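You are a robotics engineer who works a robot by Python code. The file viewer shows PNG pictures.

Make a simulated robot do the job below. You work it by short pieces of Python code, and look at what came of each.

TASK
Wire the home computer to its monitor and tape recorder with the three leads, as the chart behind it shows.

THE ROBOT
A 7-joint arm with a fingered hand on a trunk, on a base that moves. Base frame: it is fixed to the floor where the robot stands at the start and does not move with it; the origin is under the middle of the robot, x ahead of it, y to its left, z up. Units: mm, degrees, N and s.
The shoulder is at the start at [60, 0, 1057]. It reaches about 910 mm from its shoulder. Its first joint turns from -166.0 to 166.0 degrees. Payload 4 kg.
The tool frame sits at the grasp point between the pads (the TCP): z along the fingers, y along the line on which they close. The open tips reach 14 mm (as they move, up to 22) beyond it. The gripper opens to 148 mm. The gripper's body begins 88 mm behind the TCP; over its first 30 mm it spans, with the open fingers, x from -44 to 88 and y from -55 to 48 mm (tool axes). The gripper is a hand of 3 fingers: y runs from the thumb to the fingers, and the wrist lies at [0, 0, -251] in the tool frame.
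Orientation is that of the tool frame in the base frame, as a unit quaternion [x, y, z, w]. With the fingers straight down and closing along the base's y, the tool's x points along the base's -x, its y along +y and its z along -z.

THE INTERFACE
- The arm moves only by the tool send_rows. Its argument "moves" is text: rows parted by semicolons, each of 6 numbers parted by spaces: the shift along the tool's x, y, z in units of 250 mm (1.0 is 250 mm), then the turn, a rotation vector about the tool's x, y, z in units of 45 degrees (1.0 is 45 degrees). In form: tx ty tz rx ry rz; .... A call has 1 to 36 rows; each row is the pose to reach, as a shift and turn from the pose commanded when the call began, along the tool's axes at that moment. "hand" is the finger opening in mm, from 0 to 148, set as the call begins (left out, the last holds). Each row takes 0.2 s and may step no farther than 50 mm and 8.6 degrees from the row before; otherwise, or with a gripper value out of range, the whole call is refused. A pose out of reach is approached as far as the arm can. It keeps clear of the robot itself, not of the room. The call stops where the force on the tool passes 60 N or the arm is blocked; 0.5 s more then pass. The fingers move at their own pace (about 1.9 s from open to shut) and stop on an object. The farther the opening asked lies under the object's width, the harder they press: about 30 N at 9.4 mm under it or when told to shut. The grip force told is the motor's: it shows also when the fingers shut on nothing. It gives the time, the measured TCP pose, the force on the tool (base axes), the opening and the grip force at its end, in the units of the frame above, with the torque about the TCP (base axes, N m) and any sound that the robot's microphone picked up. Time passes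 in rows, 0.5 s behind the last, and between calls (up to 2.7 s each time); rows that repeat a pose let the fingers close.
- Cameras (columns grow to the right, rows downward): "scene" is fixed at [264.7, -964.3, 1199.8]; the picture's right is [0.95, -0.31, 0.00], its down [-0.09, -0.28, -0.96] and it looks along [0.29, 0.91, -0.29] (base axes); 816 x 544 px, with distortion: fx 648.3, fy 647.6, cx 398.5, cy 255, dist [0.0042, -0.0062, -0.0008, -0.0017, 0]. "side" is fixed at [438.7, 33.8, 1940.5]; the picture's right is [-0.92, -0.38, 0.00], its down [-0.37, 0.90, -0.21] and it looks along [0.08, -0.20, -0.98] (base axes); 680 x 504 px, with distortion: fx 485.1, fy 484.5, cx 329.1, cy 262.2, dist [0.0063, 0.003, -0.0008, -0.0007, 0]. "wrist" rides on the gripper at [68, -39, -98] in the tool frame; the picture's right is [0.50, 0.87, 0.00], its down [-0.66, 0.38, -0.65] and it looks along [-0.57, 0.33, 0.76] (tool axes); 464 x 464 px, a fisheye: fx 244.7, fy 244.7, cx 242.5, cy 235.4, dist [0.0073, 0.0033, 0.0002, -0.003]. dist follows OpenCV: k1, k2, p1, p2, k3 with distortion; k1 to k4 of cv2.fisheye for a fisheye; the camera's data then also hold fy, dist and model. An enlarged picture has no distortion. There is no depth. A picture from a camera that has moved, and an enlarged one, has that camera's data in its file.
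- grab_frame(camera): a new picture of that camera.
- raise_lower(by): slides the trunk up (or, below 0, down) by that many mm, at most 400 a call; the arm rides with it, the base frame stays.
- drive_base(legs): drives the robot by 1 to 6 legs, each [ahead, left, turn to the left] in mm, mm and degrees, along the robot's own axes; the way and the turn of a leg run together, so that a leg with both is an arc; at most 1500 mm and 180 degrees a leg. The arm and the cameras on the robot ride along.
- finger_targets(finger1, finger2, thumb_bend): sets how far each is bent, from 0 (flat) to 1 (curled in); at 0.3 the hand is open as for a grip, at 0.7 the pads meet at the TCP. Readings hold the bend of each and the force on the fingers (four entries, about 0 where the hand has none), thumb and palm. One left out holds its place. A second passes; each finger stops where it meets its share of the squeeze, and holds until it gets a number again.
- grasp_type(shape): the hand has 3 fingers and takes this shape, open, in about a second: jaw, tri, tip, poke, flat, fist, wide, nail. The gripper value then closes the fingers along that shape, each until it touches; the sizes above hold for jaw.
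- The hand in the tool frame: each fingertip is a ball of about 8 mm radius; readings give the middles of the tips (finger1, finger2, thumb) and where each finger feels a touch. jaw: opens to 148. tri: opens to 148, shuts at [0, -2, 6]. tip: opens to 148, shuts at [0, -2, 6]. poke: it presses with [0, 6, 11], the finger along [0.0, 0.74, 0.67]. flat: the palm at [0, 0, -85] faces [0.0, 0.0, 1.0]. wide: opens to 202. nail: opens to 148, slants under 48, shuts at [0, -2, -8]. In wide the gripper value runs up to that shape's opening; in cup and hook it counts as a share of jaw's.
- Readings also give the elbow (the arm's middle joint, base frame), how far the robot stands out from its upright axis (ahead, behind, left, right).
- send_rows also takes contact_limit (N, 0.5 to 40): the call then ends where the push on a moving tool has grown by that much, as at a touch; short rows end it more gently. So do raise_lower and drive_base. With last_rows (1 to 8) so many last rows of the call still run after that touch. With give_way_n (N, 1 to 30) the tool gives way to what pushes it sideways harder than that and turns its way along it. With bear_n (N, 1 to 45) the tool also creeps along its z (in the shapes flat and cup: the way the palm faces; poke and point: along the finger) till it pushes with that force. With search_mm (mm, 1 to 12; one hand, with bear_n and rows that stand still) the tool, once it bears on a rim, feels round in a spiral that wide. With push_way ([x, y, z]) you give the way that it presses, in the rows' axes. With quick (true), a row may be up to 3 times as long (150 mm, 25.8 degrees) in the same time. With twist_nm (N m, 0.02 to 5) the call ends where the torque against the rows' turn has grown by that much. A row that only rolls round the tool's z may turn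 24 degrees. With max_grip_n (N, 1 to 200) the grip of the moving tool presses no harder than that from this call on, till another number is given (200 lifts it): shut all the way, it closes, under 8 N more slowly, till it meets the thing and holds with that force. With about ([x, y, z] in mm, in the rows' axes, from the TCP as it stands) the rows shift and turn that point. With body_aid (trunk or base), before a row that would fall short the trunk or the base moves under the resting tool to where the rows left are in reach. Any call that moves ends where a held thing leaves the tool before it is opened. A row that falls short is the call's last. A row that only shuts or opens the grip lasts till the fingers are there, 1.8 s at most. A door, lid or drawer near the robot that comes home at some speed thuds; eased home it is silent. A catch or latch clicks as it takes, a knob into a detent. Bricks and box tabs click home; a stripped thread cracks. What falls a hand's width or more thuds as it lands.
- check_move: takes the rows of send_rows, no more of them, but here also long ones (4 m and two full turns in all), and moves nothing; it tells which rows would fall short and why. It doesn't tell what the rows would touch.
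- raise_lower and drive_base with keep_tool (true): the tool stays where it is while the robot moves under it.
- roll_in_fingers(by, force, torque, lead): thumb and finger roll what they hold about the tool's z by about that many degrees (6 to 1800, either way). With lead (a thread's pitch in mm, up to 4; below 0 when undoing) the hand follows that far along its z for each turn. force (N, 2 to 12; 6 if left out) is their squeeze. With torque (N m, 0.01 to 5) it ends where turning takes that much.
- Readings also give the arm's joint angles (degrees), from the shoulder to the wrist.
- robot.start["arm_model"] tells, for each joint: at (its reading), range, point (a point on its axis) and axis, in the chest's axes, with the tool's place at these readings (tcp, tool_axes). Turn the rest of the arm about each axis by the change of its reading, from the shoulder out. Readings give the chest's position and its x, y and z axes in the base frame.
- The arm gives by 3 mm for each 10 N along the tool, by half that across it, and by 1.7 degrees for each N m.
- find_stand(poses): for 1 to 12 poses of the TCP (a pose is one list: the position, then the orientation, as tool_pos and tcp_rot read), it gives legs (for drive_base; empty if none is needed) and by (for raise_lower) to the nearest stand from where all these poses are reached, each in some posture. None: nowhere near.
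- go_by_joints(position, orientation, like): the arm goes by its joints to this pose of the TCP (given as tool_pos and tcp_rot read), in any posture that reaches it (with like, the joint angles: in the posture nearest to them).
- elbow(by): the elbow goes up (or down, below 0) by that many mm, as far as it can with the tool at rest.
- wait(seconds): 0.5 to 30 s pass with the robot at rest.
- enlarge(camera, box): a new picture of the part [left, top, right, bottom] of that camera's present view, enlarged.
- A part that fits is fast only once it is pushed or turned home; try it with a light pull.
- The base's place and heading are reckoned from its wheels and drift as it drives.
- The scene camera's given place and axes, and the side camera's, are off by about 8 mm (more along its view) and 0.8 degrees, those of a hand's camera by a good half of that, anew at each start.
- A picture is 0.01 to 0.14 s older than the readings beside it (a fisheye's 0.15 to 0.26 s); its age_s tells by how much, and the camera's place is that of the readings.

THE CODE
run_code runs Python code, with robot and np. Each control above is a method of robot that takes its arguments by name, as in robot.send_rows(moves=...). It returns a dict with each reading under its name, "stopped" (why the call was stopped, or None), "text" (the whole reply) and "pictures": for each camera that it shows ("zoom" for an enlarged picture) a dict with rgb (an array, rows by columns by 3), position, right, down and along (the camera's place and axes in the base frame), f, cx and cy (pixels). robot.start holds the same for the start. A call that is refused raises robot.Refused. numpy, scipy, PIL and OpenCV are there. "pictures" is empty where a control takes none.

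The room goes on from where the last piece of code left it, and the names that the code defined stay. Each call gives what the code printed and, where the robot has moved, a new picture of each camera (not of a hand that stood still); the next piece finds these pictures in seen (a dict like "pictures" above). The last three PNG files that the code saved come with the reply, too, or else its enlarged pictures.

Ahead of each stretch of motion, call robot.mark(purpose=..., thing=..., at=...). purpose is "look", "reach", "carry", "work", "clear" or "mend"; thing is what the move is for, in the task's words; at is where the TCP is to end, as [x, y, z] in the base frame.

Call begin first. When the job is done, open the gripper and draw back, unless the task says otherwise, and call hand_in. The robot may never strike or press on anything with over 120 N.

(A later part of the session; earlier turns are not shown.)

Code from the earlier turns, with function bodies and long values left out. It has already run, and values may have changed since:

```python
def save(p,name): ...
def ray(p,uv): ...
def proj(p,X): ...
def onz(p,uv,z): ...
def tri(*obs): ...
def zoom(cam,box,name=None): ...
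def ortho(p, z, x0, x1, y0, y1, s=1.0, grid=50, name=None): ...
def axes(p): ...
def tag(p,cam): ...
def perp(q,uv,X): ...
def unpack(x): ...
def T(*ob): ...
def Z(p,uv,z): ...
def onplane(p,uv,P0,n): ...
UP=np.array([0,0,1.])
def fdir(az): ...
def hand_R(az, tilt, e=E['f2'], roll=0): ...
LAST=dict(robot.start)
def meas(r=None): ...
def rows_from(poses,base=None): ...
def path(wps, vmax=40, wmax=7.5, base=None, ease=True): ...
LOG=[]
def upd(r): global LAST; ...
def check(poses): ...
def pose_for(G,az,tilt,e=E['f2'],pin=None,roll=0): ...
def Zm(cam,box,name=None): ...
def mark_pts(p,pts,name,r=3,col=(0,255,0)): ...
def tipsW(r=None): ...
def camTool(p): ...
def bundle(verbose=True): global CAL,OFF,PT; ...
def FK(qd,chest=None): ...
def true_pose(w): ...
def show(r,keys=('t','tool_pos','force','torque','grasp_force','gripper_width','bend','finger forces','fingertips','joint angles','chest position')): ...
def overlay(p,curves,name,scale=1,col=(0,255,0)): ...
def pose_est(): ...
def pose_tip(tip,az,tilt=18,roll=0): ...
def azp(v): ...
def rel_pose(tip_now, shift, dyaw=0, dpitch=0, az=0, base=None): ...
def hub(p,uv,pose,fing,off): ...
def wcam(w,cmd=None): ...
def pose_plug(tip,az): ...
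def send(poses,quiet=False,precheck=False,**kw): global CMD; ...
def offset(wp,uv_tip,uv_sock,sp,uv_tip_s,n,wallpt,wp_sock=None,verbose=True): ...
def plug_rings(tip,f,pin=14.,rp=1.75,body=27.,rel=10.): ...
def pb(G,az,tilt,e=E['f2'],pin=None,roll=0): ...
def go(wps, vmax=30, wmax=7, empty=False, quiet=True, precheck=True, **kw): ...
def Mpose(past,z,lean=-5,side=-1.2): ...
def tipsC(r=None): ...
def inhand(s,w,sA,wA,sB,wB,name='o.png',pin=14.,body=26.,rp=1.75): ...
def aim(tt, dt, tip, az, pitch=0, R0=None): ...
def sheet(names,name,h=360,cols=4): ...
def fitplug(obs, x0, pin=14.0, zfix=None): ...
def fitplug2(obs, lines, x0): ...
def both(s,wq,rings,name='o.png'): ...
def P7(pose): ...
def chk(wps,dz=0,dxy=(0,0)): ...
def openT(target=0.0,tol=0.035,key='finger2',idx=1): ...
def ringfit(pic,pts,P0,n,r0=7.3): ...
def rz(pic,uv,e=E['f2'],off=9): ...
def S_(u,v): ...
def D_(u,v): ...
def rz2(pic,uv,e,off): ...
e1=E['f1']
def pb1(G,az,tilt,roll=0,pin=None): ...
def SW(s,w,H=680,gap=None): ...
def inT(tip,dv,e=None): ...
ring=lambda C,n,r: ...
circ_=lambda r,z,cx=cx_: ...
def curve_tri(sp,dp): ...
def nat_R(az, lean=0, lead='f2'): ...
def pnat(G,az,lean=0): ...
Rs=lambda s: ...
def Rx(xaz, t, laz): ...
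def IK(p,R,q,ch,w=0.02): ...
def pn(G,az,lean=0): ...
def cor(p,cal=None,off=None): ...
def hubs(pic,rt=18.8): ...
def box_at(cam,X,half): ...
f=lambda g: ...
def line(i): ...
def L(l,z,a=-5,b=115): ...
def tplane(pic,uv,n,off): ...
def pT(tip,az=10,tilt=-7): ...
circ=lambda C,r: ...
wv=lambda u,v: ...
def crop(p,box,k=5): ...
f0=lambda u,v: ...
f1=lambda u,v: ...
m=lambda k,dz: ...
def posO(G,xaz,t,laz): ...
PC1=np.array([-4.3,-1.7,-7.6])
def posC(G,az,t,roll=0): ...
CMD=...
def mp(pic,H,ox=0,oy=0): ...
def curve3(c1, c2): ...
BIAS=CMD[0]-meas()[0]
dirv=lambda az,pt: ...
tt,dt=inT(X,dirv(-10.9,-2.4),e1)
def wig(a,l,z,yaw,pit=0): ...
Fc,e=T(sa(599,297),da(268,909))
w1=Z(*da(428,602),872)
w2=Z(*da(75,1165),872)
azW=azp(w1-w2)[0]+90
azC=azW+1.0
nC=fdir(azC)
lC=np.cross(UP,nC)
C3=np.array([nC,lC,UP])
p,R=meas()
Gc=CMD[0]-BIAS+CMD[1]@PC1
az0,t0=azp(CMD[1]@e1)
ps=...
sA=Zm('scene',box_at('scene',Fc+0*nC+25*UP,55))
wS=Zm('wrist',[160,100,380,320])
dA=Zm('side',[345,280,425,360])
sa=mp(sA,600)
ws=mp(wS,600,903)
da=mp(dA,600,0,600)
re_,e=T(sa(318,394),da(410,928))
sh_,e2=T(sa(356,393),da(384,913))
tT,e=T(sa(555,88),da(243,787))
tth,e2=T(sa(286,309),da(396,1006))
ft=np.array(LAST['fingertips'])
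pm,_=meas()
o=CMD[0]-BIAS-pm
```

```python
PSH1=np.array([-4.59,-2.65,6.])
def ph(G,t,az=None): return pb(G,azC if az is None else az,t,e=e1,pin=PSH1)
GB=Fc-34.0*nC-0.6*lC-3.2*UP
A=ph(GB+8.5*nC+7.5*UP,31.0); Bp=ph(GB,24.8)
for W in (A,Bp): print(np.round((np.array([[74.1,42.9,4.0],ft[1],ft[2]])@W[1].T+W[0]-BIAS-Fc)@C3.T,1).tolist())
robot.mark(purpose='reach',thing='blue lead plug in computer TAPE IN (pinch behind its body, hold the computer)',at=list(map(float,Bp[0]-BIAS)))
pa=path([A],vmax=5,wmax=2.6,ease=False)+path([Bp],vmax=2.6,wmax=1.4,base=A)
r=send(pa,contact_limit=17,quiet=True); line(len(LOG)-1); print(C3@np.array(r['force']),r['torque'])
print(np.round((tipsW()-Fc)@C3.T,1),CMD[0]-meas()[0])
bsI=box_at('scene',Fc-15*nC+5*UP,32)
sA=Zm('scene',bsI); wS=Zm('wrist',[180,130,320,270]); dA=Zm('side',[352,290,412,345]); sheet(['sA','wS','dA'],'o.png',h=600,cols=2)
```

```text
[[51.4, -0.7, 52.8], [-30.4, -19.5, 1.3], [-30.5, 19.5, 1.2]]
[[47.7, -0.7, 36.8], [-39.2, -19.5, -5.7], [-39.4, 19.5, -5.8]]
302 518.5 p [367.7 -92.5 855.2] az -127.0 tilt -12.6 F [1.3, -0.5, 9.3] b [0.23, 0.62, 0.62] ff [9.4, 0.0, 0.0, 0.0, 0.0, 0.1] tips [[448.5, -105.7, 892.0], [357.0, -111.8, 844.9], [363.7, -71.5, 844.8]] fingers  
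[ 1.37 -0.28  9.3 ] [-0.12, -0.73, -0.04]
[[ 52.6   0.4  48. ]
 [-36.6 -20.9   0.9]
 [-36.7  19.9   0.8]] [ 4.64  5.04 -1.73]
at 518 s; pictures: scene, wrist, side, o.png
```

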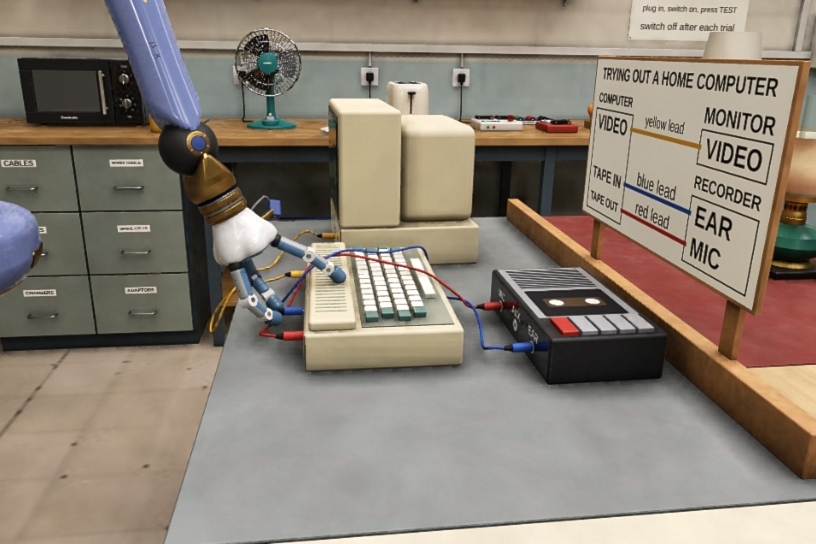

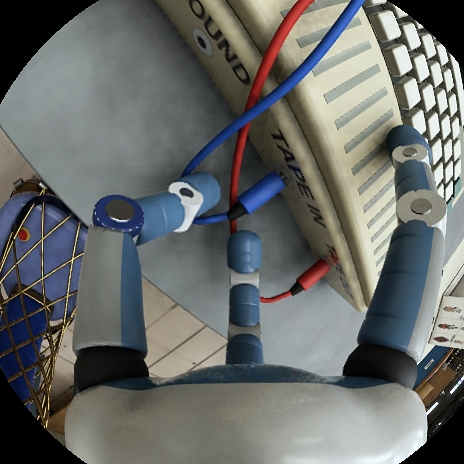

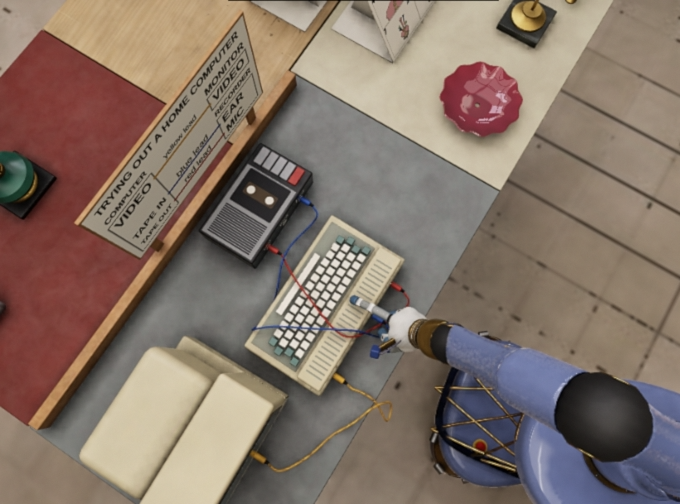

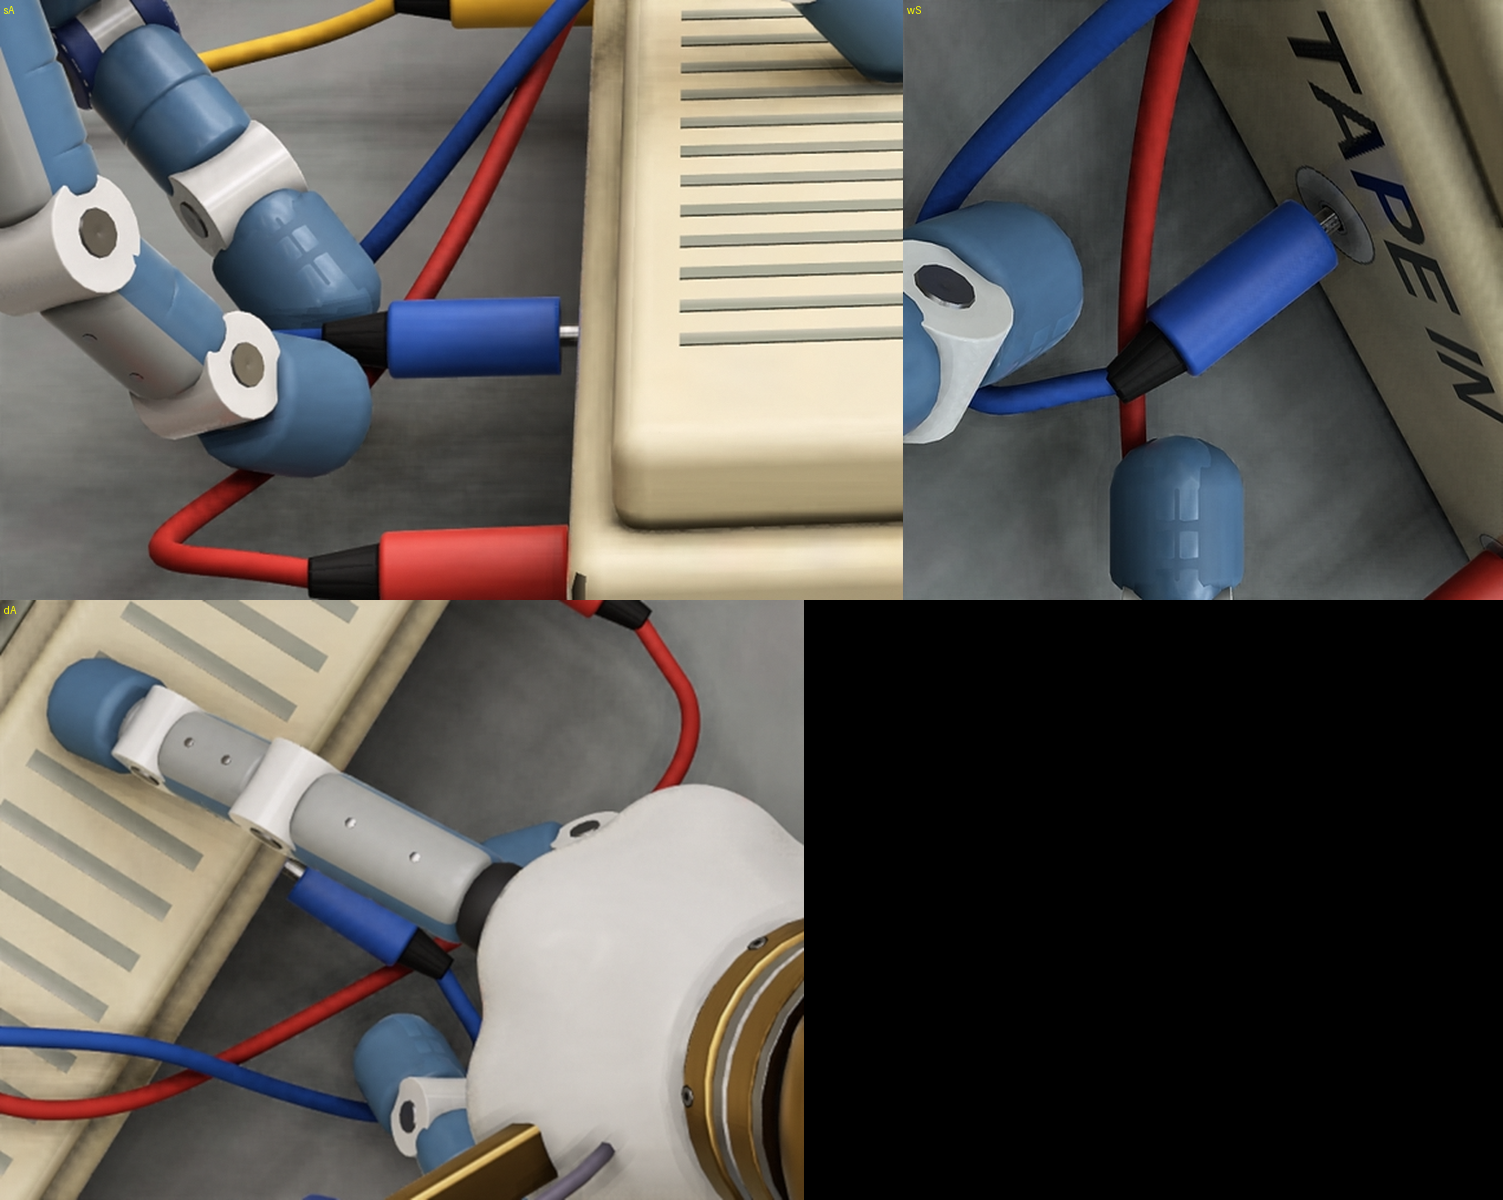

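```python
GB=Fc-35.4*nC-0.4*lC-5.4*UP
Bp=ph(GB,25.2)
robot.mark(purpose='reach',thing='blue lead plug in computer TAPE IN (pinch behind its body)',at=list(map(float,Bp[0]-BIAS)))
r=send(path([Bp],vmax=1.5,wmax=1),quiet=True); line(len(LOG)-1); print(np.round((tipsW()-Fc)@C3.T,1))
r=upd(robot.finger_targets(finger2=0.705,thumb_bend=0.695,finger1=0.34)); line(len(LOG)-1); show(r); print(C3@np.array(r['force']))
print(np.round((tipsW()-Fc)@C3.T,1))
sA=Zm('scene',bsI); wS=Zm('wrist',[180,130,320,270]); dA=Zm('side',[352,290,412,345]); sheet(['sA','wS','dA'],'o.png',h=600,cols=2)
```

```text
303 519.3 p [366.8 -92.9 851.2] az -127.0 tilt -13.3 F [3.2, -0.7, 9.3] b [0.22, 0.62, 0.62] ff [9.4, 0.0, 0.1, 0.0, 0.1, 0.0] tips [[447.0, -106.3, 891.5], [356.2, -112.1, 840.6], [363.0, -71.8, 840.8]] fingers  
[[ 51.2  -0.4  47.5]
 [-37.3 -21.3  -3.4]
 [-37.4  19.5  -3.2]]
304 520.5 p [365.4 -92.7 849.3] az -127.1 tilt -12.6 F [0.2, -0.5, 6.2] b [0.2, 0.69, 0.68] ff [6.0, 7.2, 0.0, 0.0, 4.0, 0.0] tips [[446.8, -106.2, 892.1], [363.7, -101.5, 841.6], [364.2, -83.1, 841.3]] fingers  
t 520.5 | tool_pos [365.4, -92.7, 849.3] | force [0.2, -0.5, 6.2] | torque [-0.09, -0.4, -0.01] | grasp_force 8.7 | gripper_width 84.5 | bend [0.2, 0.69, 0.68] | finger forces [6.0, 7.2, 0.0, 0.0, 4.0, 0.0] | fingertips [[80.6, 46.2, -2.2], [-7.6, 6.0, 6.8], [-0.6, -11.0, 6.0]] | joint angles [-3.4, 44.2, -12.1, 121.0, -26.1, -11.6, 94.1] | chest position [-181.4, -35.2, 1157.4]
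    mean force: [0.77, -0.3, 7.29]
    touch: [[79.5, 45.0, 3.6], [-4.1, 0.6, 6.2], [-2.5, -4.8, 5.1]]
[ 0.28 -0.46  6.2 ]
[[ 51.   -0.4  48.1]
 [-31.8  -9.7  -2.4]
 [-34.3   8.5  -2.7]]
at 521 s; pictures: scene, wrist, side, o.png
```

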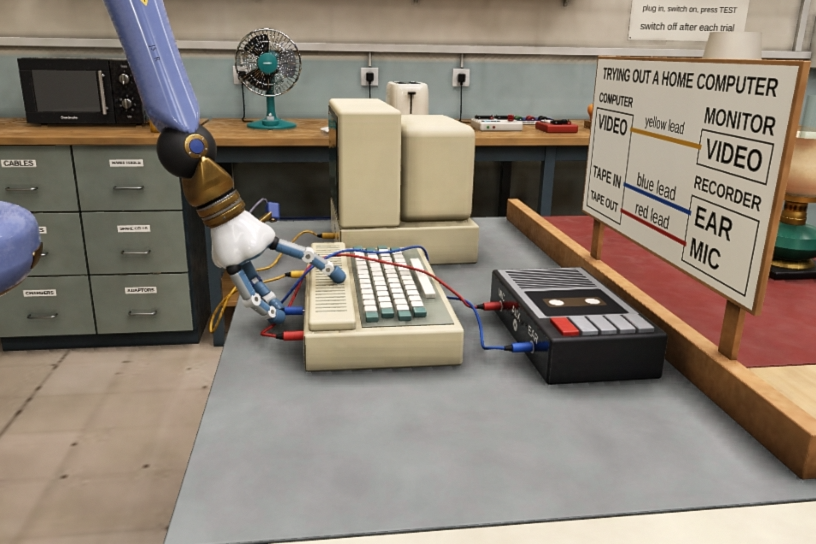

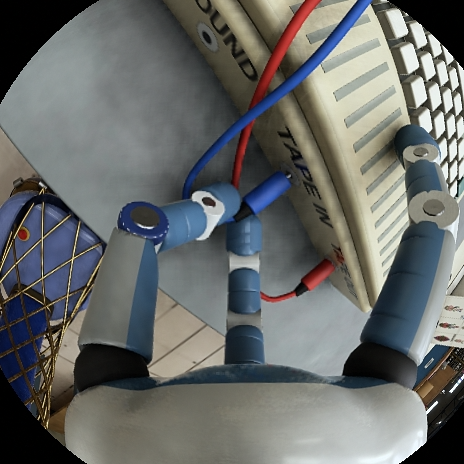

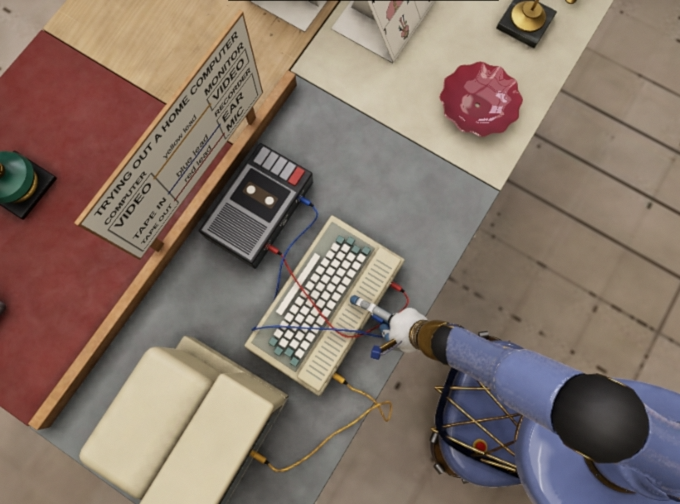

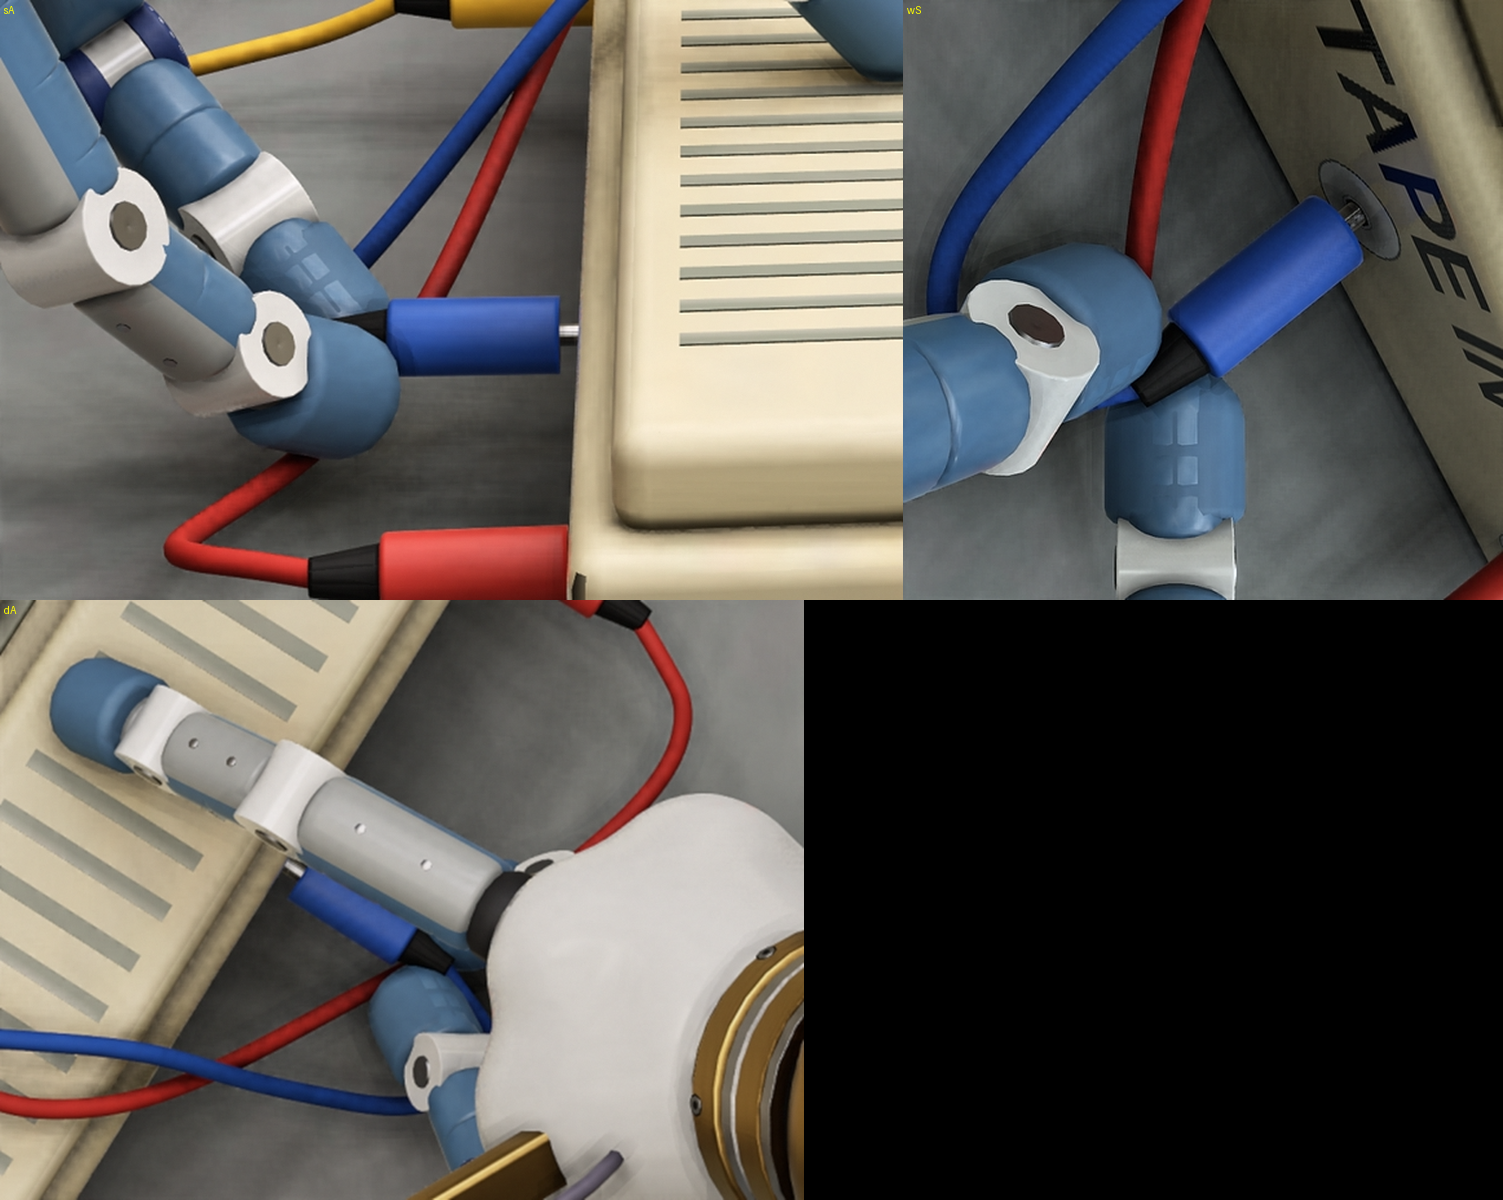

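```python
seq=[(1.2,0.2,0,0.5),(3,0.5,0,1.4),(4.8,0.8,0,2.3),(6.4,1.1,0.2,3.1),(7.8,1.3,0.5,3.8),(9.0,1.3,0.2,4.4),(10.0,1.3,-0.4,4.9),(10.9,1.3,-0.6,5.3),(11.6,1.3,0,5.6)]
ps=[ph(GB+a*nC+z*UP+l*lC,25.2+t) for a,z,l,t in seq]
robot.mark(purpose='work',thing='blue lead plug: press home in computer TAPE IN',at=list(map(float,ps[-1][0]-BIAS)))
r=send(ps,contact_limit=16,quiet=True); line(len(LOG)-1); show(r); print(C3@np.array(r['force']))
print(np.round((tipsW()-Fc)@C3.T,1))
sA=Zm('scene',bsI); wS=Zm('wrist',[180,130,320,270]); dA=Zm('side',[352,290,412,345]); sheet(['sA','wS','dA'],'o.png',h=600,cols=2)
```

```text
305 522.8 p [374.8 -93.5 849.7] az -125.8 tilt -14.6 F [-6.4, -1.4, 2.7] b [0.28, 0.69, 0.68] ff [4.1, 8.0, 0.0, 0.1, 4.5, 0.0] tips [[448.0, -105.6, 892.0], [371.6, -100.2, 840.1], [374.5, -83.3, 841.3]] fingers  
t 522.8 | tool_pos [374.8, -93.5, 849.7] | force [-6.4, -1.4, 2.7] | torque [-0.03, -0.16, -0.02] | grasp_force 9.0 | gripper_width 76.9 | bend [0.28, 0.69, 0.68] | finger forces [4.1, 8.0, 0.0, 0.1, 4.5, 0.0] | fingertips [[73.9, 42.8, 1.4], [-9.3, 2.8, 7.2], [-0.1, -11.7, 6.2]] | joint angles [-9.5, 46.5, -18.5, 122.4, -23.4, -19.6, 95.0] | chest position [-181.6, -35.3, 1157.2]
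    touch: [[71.3, 41.0, 5.4], [-4.2, 1.4, 6.9], [1.4, -6.0, 6.9]]
[-6.08 -2.45  2.7 ]
[[ 52.1   0.4  48. ]
 [-24.2  -7.   -3.9]
 [-24.1  10.1  -2.7]]
at 523 s; pictures: scene, wrist, side, o.png
```

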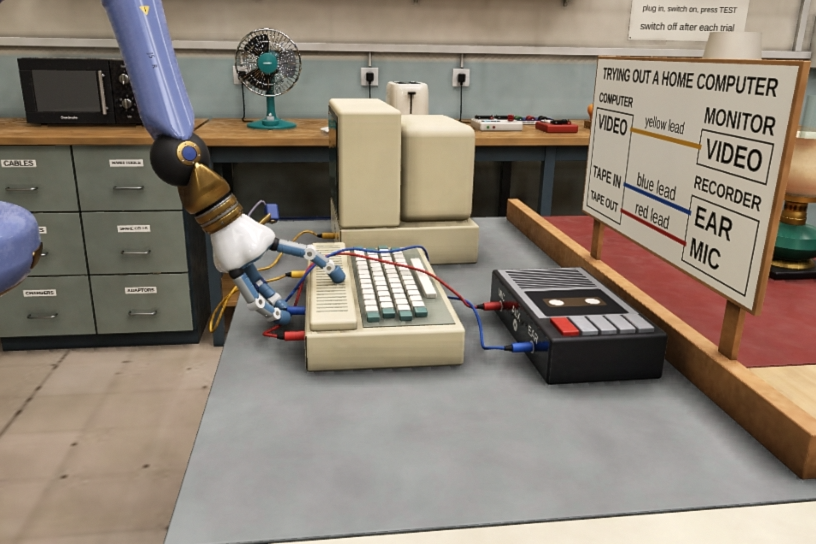

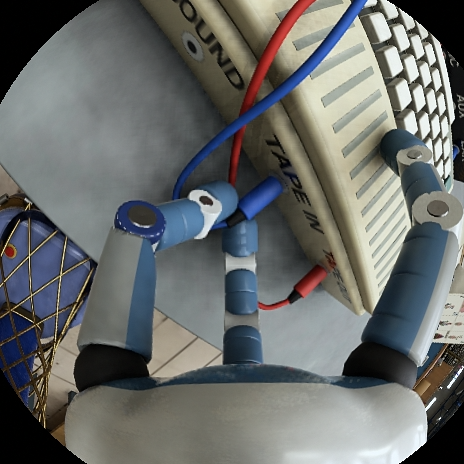

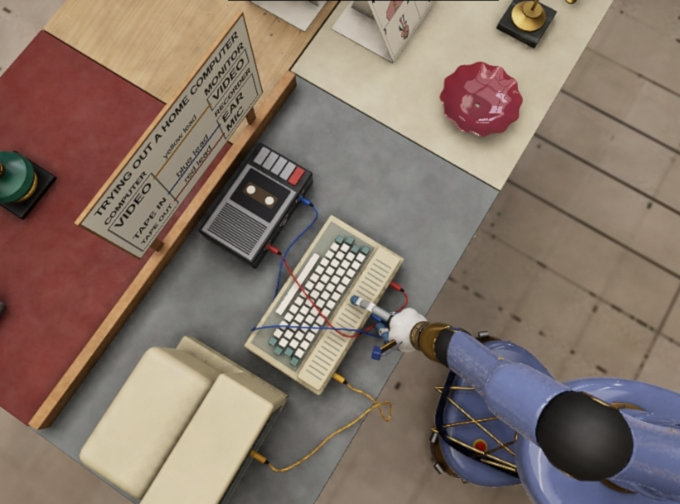

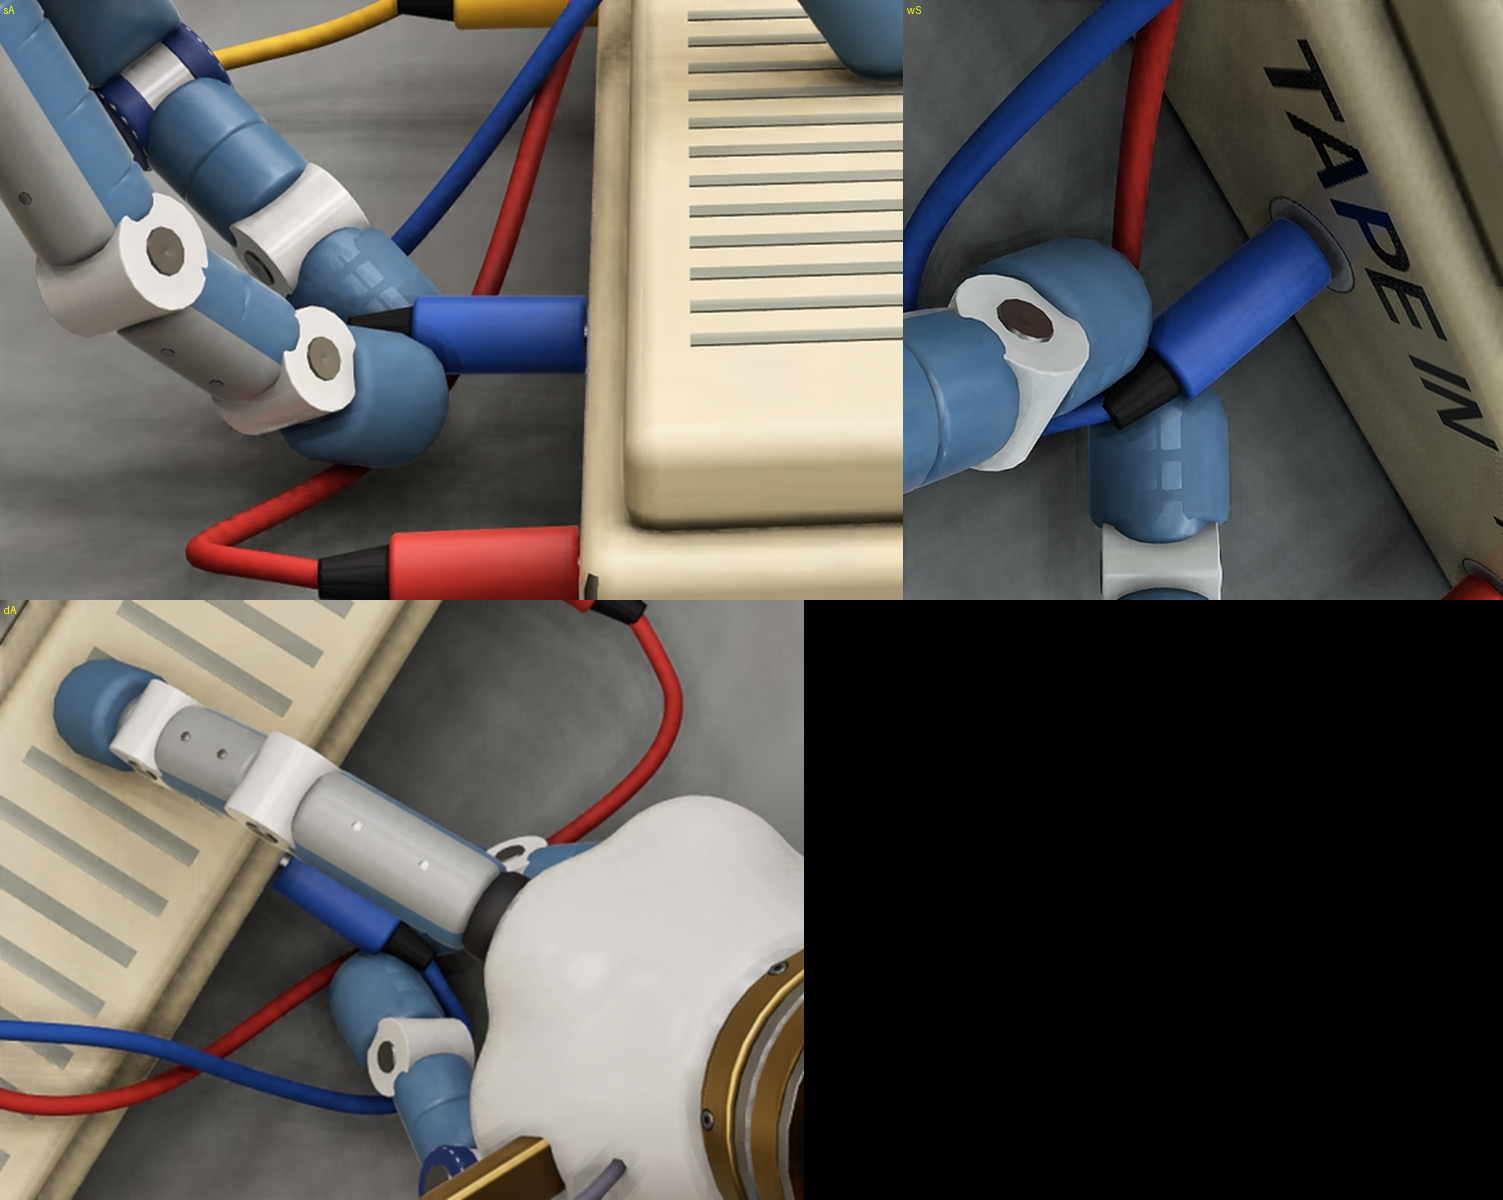

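```python
G1=GB+11.6*nC+1.3*UP
seq=[(0.3,0,-0.5,0.1),(0.7,-0.1,-1.0,0.2),(1.1,-0.2,-1.5,0.3),(1.6,-0.3,-1.9,0.4),(2.1,-0.3,-2.2,0.5),(2.6,-0.3,-2.4,0.6)]
ps=[ph(G1+a*nC+z*UP+l*lC,30.8+t) for a,z,l,t in seq]
robot.mark(purpose='work',thing='blue lead plug: press home in computer TAPE IN',at=list(map(float,ps[-1][0]-BIAS)))
r=send(ps,contact_limit=12,quiet=True); line(len(LOG)-1); show(r); print(C3@np.array(r['force']))
print(np.round((tipsW()-Fc)@C3.T,1))
sA=Zm('scene',bsI); wS=Zm('wrist',[180,130,320,270]); dA=Zm('side',[352,290,412,345]); sheet(['sA','wS','dA'],'o.png',h=600,cols=2)
```

```text
306 524.5 p [376.1 -95.8 849.4] az -125.6 tilt -14.8 F [-7.1, 0.9, 2.1] b [0.29, 0.69, 0.69] ff [5.1, 8.3, 0.0, 0.0, 6.4, 0.0] tips [[447.8, -107.3, 892.3], [374.1, -105.2, 842.6], [376.3, -88.0, 841.7]] fingers  SNAP
t 524.5 | tool_pos [376.1, -95.8, 849.4] | force [-7.1, 0.9, 2.1] | torque [-0.03, -0.18, 0.03] | grasp_force 10.1 | gripper_width 74.2 | bend [0.29, 0.69, 0.69] | finger forces [5.1, 8.3, 0.0, 0.0, 6.4, 0.0] | fingertips [[73.1, 42.1, 1.0], [-8.2, 6.3, 5.6], [-0.3, -9.2, 6.0]] | joint angles [-9.8, 46.9, -19.0, 122.4, -22.9, -20.5, 94.6] | chest position [-181.7, -35.1, 1157.2]
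    touch: [[70.1, 40.9, 5.6], [-3.3, 4.5, 7.1], [2.5, -3.3, 6.3]]
    heard: snap
[-7.15 -0.3   2.1 ]
[[ 52.1  -1.3  48.3]
 [-20.9 -11.5  -1.4]
 [-21.5   5.8  -2.3]]
at 524 s; pictures: scene, wrist, side, o.png
```

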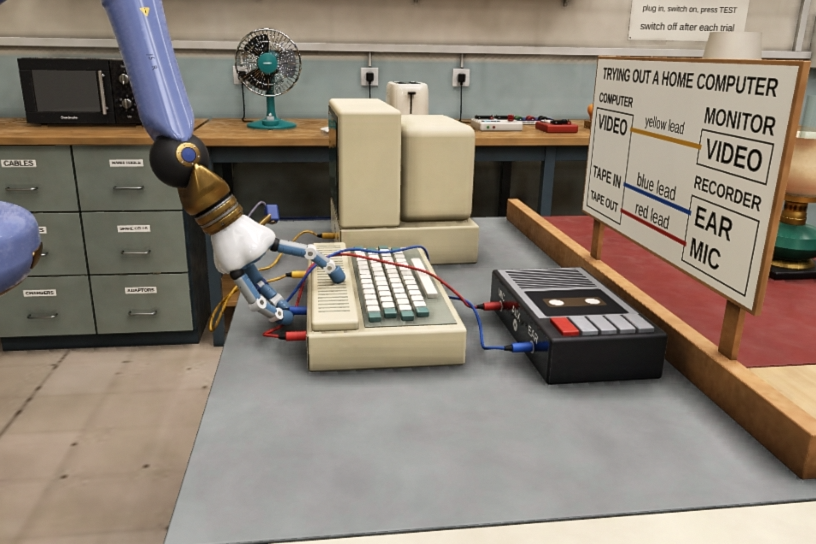

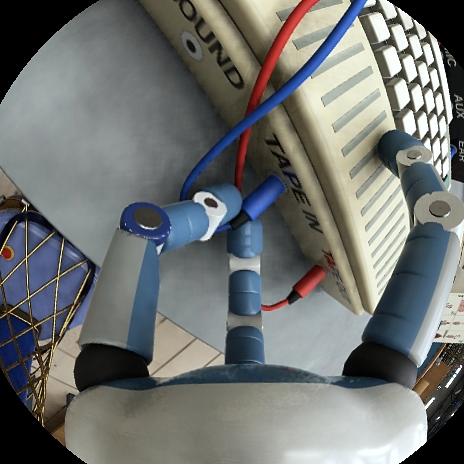

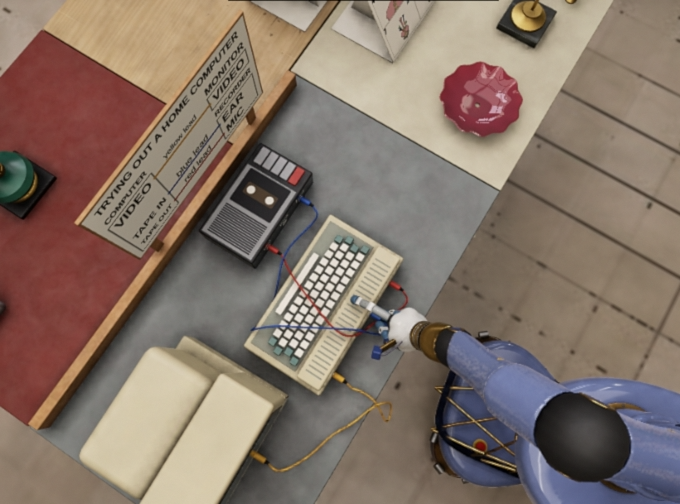

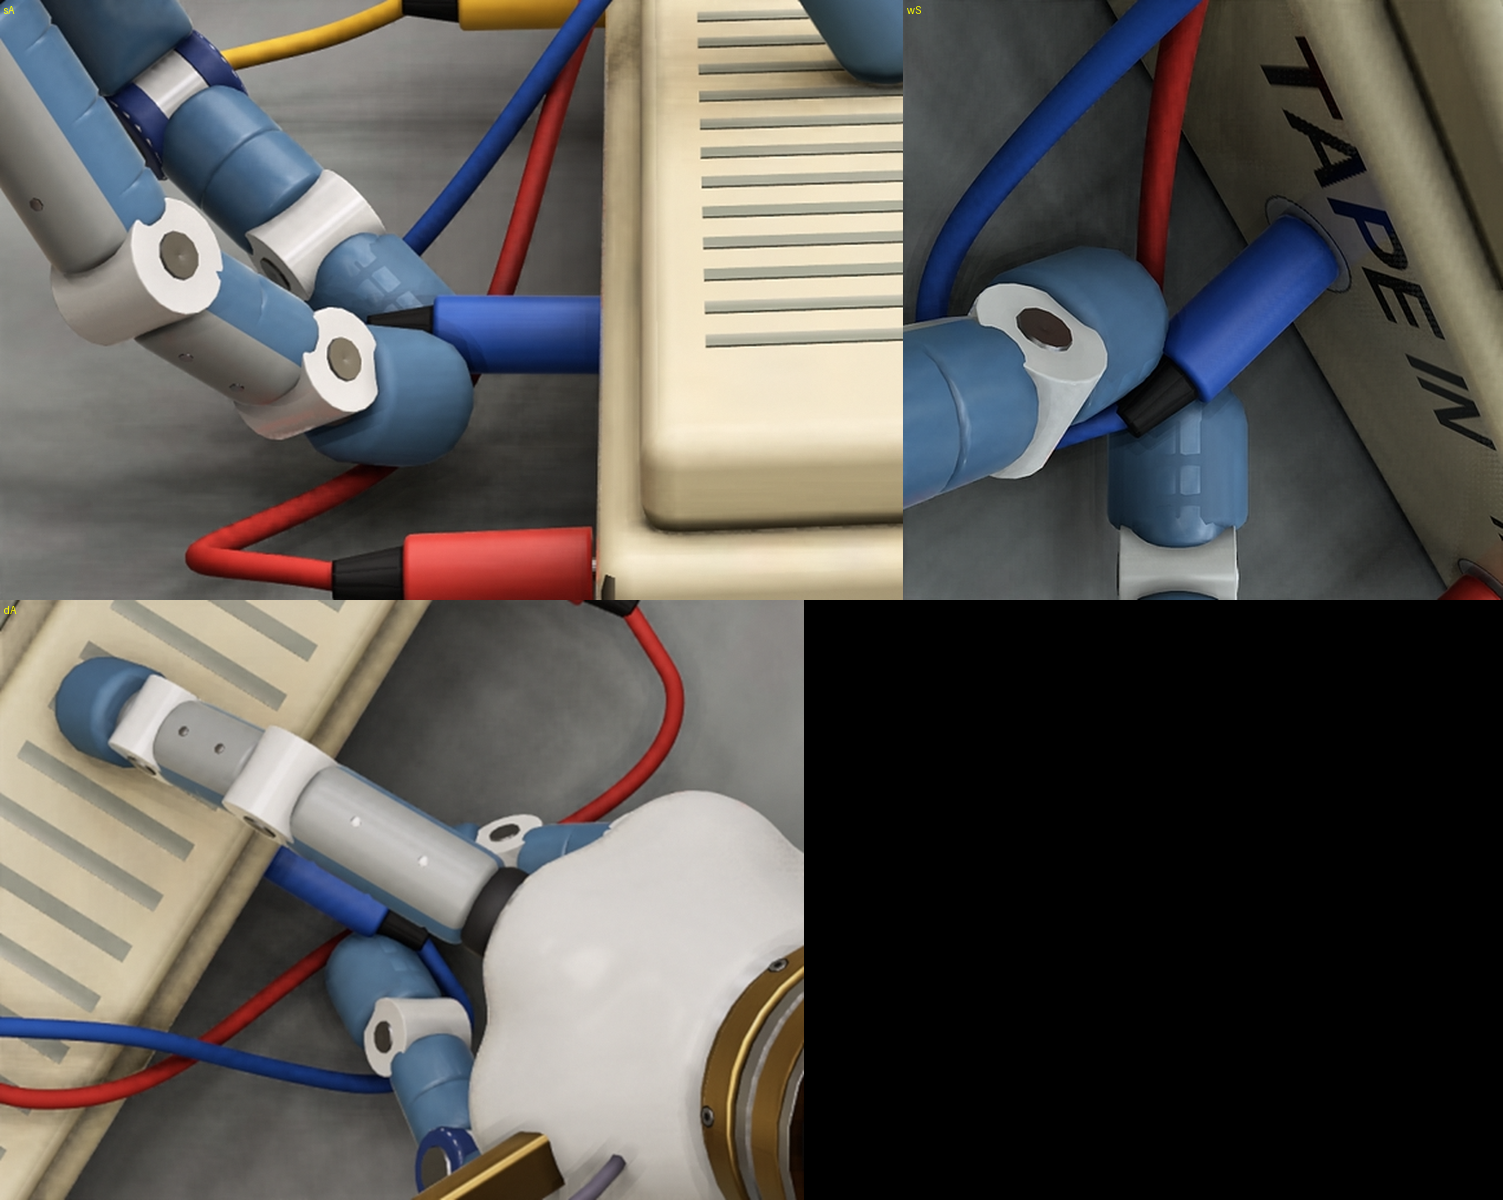

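```python
G2=G1+2.6*nC-0.3*UP-2.4*lC
seq=[(-1.5,0,0,-0.4),(-3.3,0,0.1,-1.0),(-5.1,-0.2,0.2,-1.6),(-6.7,-0.4,0.3,-2.2),(-8.0,-0.6,0.3,-2.7),(-9.0,-0.7,0.3,-3.1),(-9.0,-0.7,0.3,-3.1)]
ps=[ph(G2+a*nC+z*UP+l*lC,31.4+t) for a,z,l,t in seq]
robot.mark(purpose='work',thing='blue lead plug in computer TAPE IN: light test pull',at=list(map(float,ps[-1][0]-BIAS)))
r=send(ps,contact_limit=12,quiet=True); line(len(LOG)-1); print(C3@np.array(r['force']),r['torque'])
robot.mark(purpose='clear',thing='blue lead plug in computer TAPE IN',at=list(map(float,CMD[0]-BIAS)))
r=upd(robot.finger_targets(finger2=0.62,thumb_bend=0.62,finger1=0.24)); line(len(LOG)-1)
print(np.round((tipsW()-Fc)@C3.T,1))
sA=Zm('scene',[250,290,330,350]); wS=Zm('wrist',[190,140,370,320]); dA=Zm('side',[355,275,425,345]); sheet(['sA','wS','dA'],'o.png',h=600,cols=2)
```

```text
307 526.3 p [370.7 -95.8 849.5] az -126.3 tilt -13.9 F [3.8, -0.6, 3.7] b [0.27, 0.7, 0.69] ff [5.6, 2.8, 0.0, 0.1, 0.4, 0.1] tips [[444.3, -108.0, 892.4], [366.3, -100.0, 840.9], [371.7, -85.8, 840.3]] fingers  
[3.85 0.04 3.7 ] [-0.07, -0.28, 0.01]
308 527.7 p [368.9 -94.5 847.2] az -126.4 tilt -13.6 F [2.1, -0.4, 1.9] b [0.24, 0.62, 0.62] ff [1.1, 0.0, 0.0, 0.0, 0.1, 0.0] tips [[446.2, -107.4, 892.3], [358.3, -110.6, 835.0], [364.8, -73.7, 837.0]] fingers  
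[[ 50.5  -1.6  48.3]
 [-35.6 -19.5  -9. ]
 [-35.3  18.   -7. ]]
at 528 s; pictures: scene, wrist, side, o.png
```

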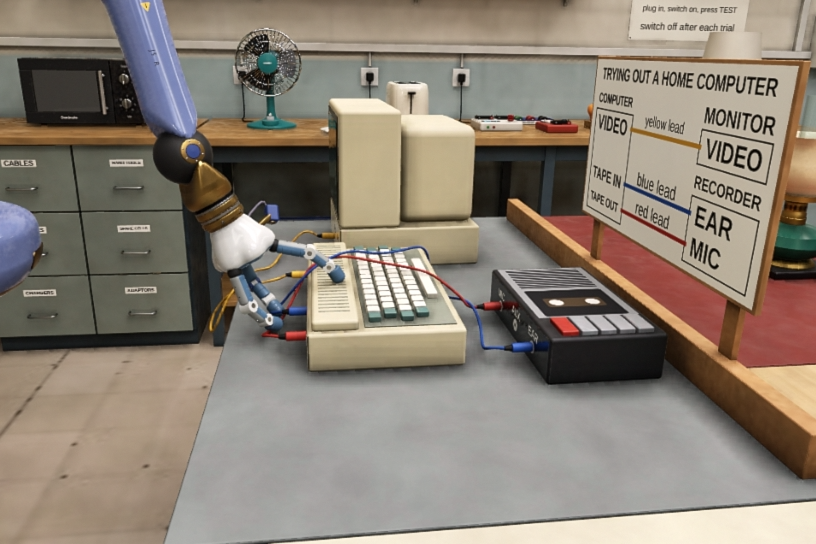

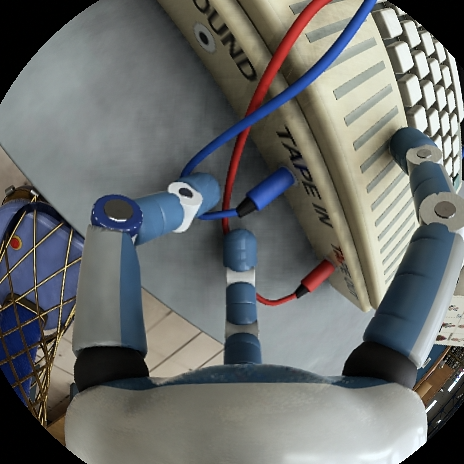

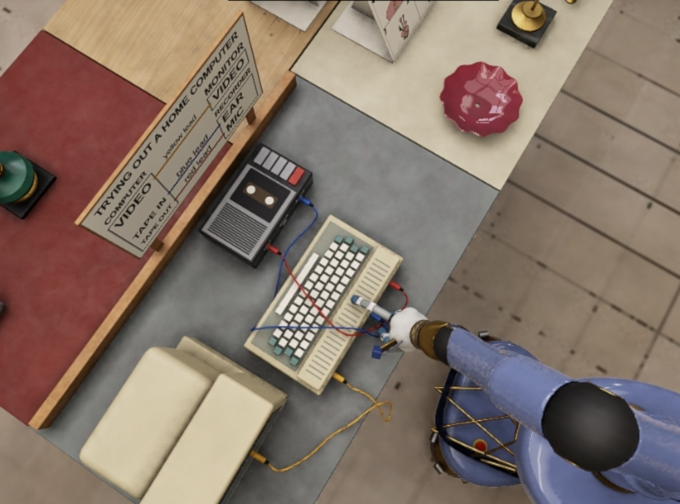

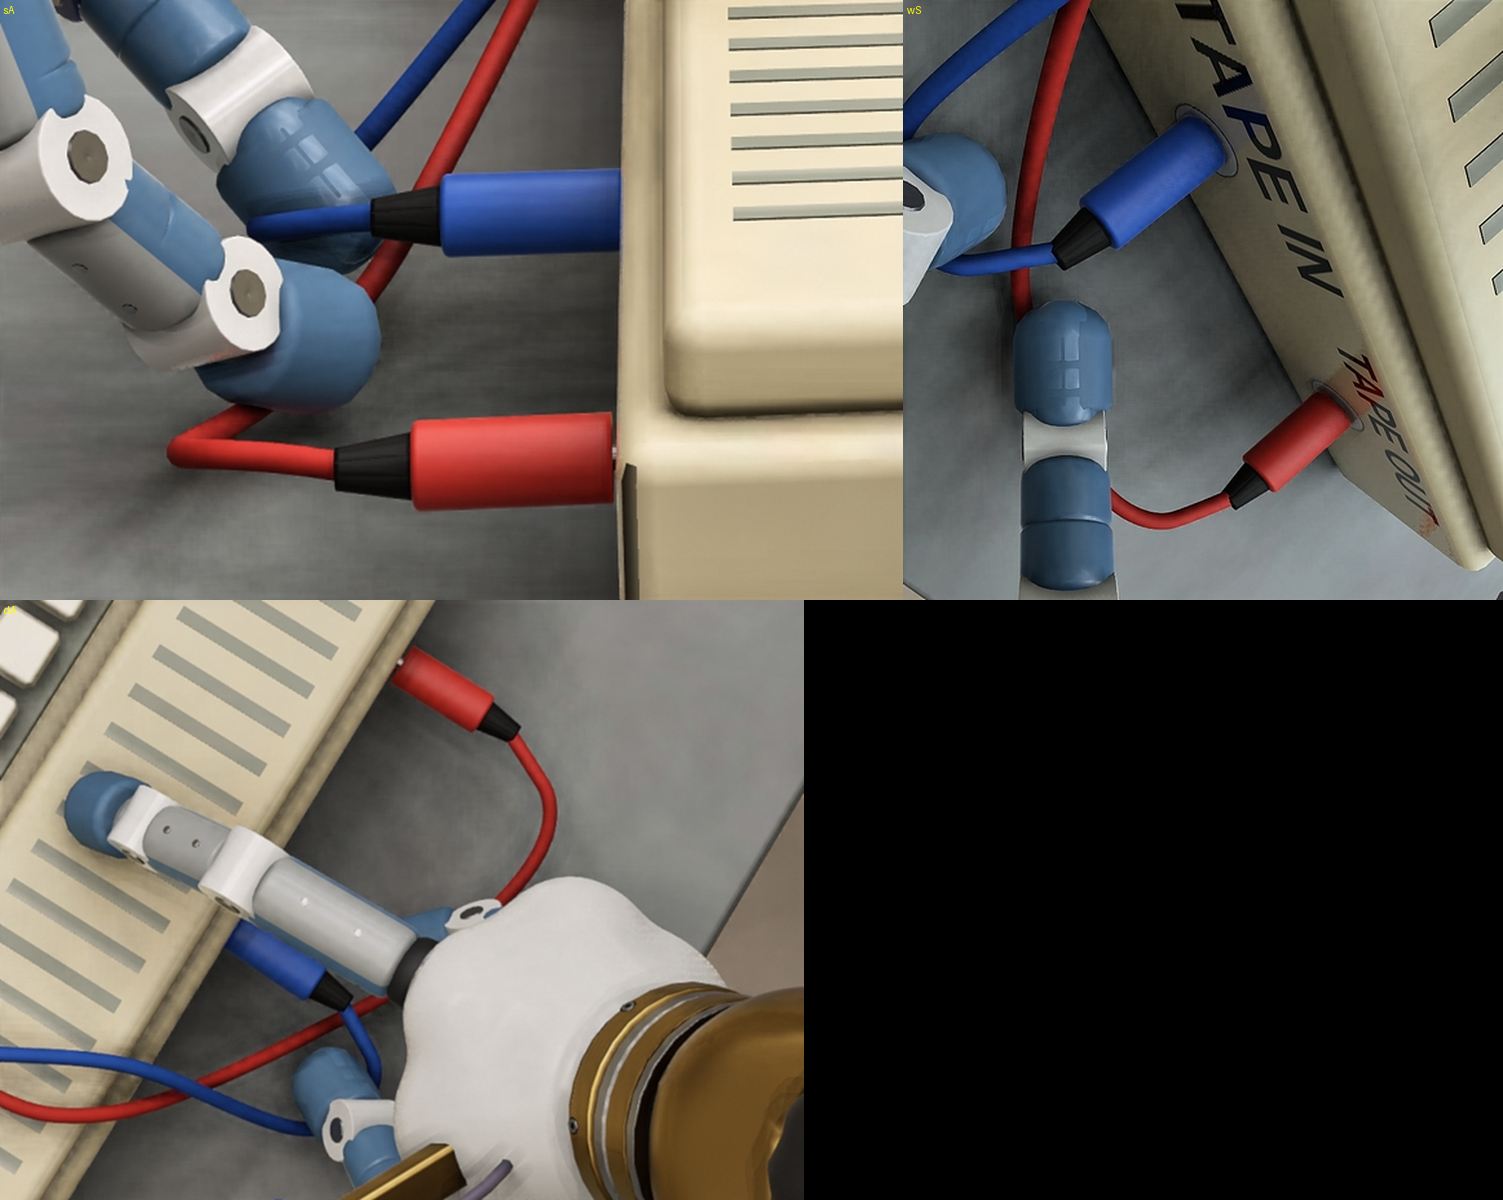

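```python
sa=mp(sA,600); da=mp(dA,600,0,600)
Fo,e=T(sa(612,457),da(404,665)); So,e2=T(sa(412,465),da(484,713)); print(Fo,e,So,e2,azp(Fo-So))
w1=Z(*da(433,602),872); w2=Z(*da(62,1190),872); azW=azp(w1-w2)[0]+90; print('normal (camera frame)',azW,'gap to edge',(w1-Fo)@fdir(azW))
nI,lI=nC.copy(),lC.copy(); G3=G2-9.0*nC-0.7*UP+0.3*lC
azC=azW+1.0; nC=fdir(azC); lC=np.cross(UP,nC); C3=np.array([nC,lC,UP])
print(C3@(G3-Fo))
GB=Fo-35.4*nC-1.4*lC-4.6*UP
L1=ph(G3+5*nI+10*UP,28.6,azC-1); L2=ph(G3+6*nI+33*UP-6*lI,29,azC-0.5); L3=ph(GB+8.5*nC+34*UP+12*lC,29.4); L4=ph(GB+8.5*nC+20*UP+1*lC,29.4)
A=ph(GB+8.5*nC+8.5*UP,29.4); Bp=ph(GB,23.4)
ft=np.array(LAST['fingertips'])
for W in (L1,L2,L3,L4,A,Bp): print(np.round((ft@W[1].T+W[0]-BIAS-Fo)@C3.T,1).tolist())
```

```text
[ 386.8 -182.6  844.3] [0.2 0.2] [ 361.8 -178.3  844.3] [0.3 0.3] (np.float64(-9.76), np.float64(0.0))
normal (camera frame) -10.730000000000004 gap to edge 2.2662482318551604
[-34.95  83.18  -5.4 ]
[[49.8, 81.8, 58.0], [-36.2, 65.7, 0.1], [-35.2, 103.2, 2.2]]
[[50.5, 76.5, 81.6], [-35.0, 59.6, 23.1], [-34.4, 97.1, 25.2]]
[[52.1, 10.6, 83.9], [-32.8, -7.0, 24.8], [-32.5, 30.5, 26.9]]
[[52.1, -0.4, 69.9], [-32.8, -18.0, 10.8], [-32.5, 19.5, 12.9]]
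[[52.1, -1.4, 58.4], [-32.8, -19.0, -0.7], [-32.5, 18.5, 1.4]]
[[48.9, -1.4, 41.4], [-41.8, -19.0, -8.5], [-41.2, 18.5, -6.5]]
at 528 s; pictures: none, as the robot has not moved
```

```python
robot.mark(purpose='mend',thing='red lead plug in computer TAPE OUT (stands 2 mm proud: grip to press it home)',at=list(map(float,Bp[0]-BIAS)))
pa=path([L1],vmax=6,ease=False)+path([L2,L3,L4],vmax=18,wmax=4,base=L1,ease=False)+path([A],vmax=6,base=L4,ease=False)+path([Bp],vmax=3,wmax=1.5,base=A)
print(len(pa)); r=send(pa,quiet=True,precheck=True); line(len(LOG)-1); print(C3@np.array(r['force']),r['torque'])
print(np.round((tipsW()-Fo)@C3.T,1),CMD[0]-meas()[0])
bsO=box_at('scene',Fo-15*nC+5*UP,32); bdO=[365,258,425,313]
sA=Zm('scene',bsO); wS=Zm('wrist',[180,130,320,270]); dA=Zm('side',bdO); sheet(['sA','wS','dA'],'o.png',h=600,cols=2)
```

```text
17
309 531.6 p [ 355.8 -179.2  853.8] az -126.9 tilt -12.2 F [-1.3, 1.0, 11.3] b [0.22, 0.62, 0.62] ff [11.4, 0.0, 0.1, 0.0, 0.0, 0.0] tips [[438.2, -192.5, 891.0], [345.6, -196.7, 843.5], [351.7, -158.8, 843.6]] fingers  
[-1.45  0.77 11.3 ] [-0.16, -0.96, 0.12]
[[ 52.3  -1.1  46.7]
 [-38.2 -20.8  -0.8]
 [-38.7  17.5  -0.7]] [ 5.42  5.91 -1.49]
at 532 s; pictures: scene, wrist, side, o.png
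```

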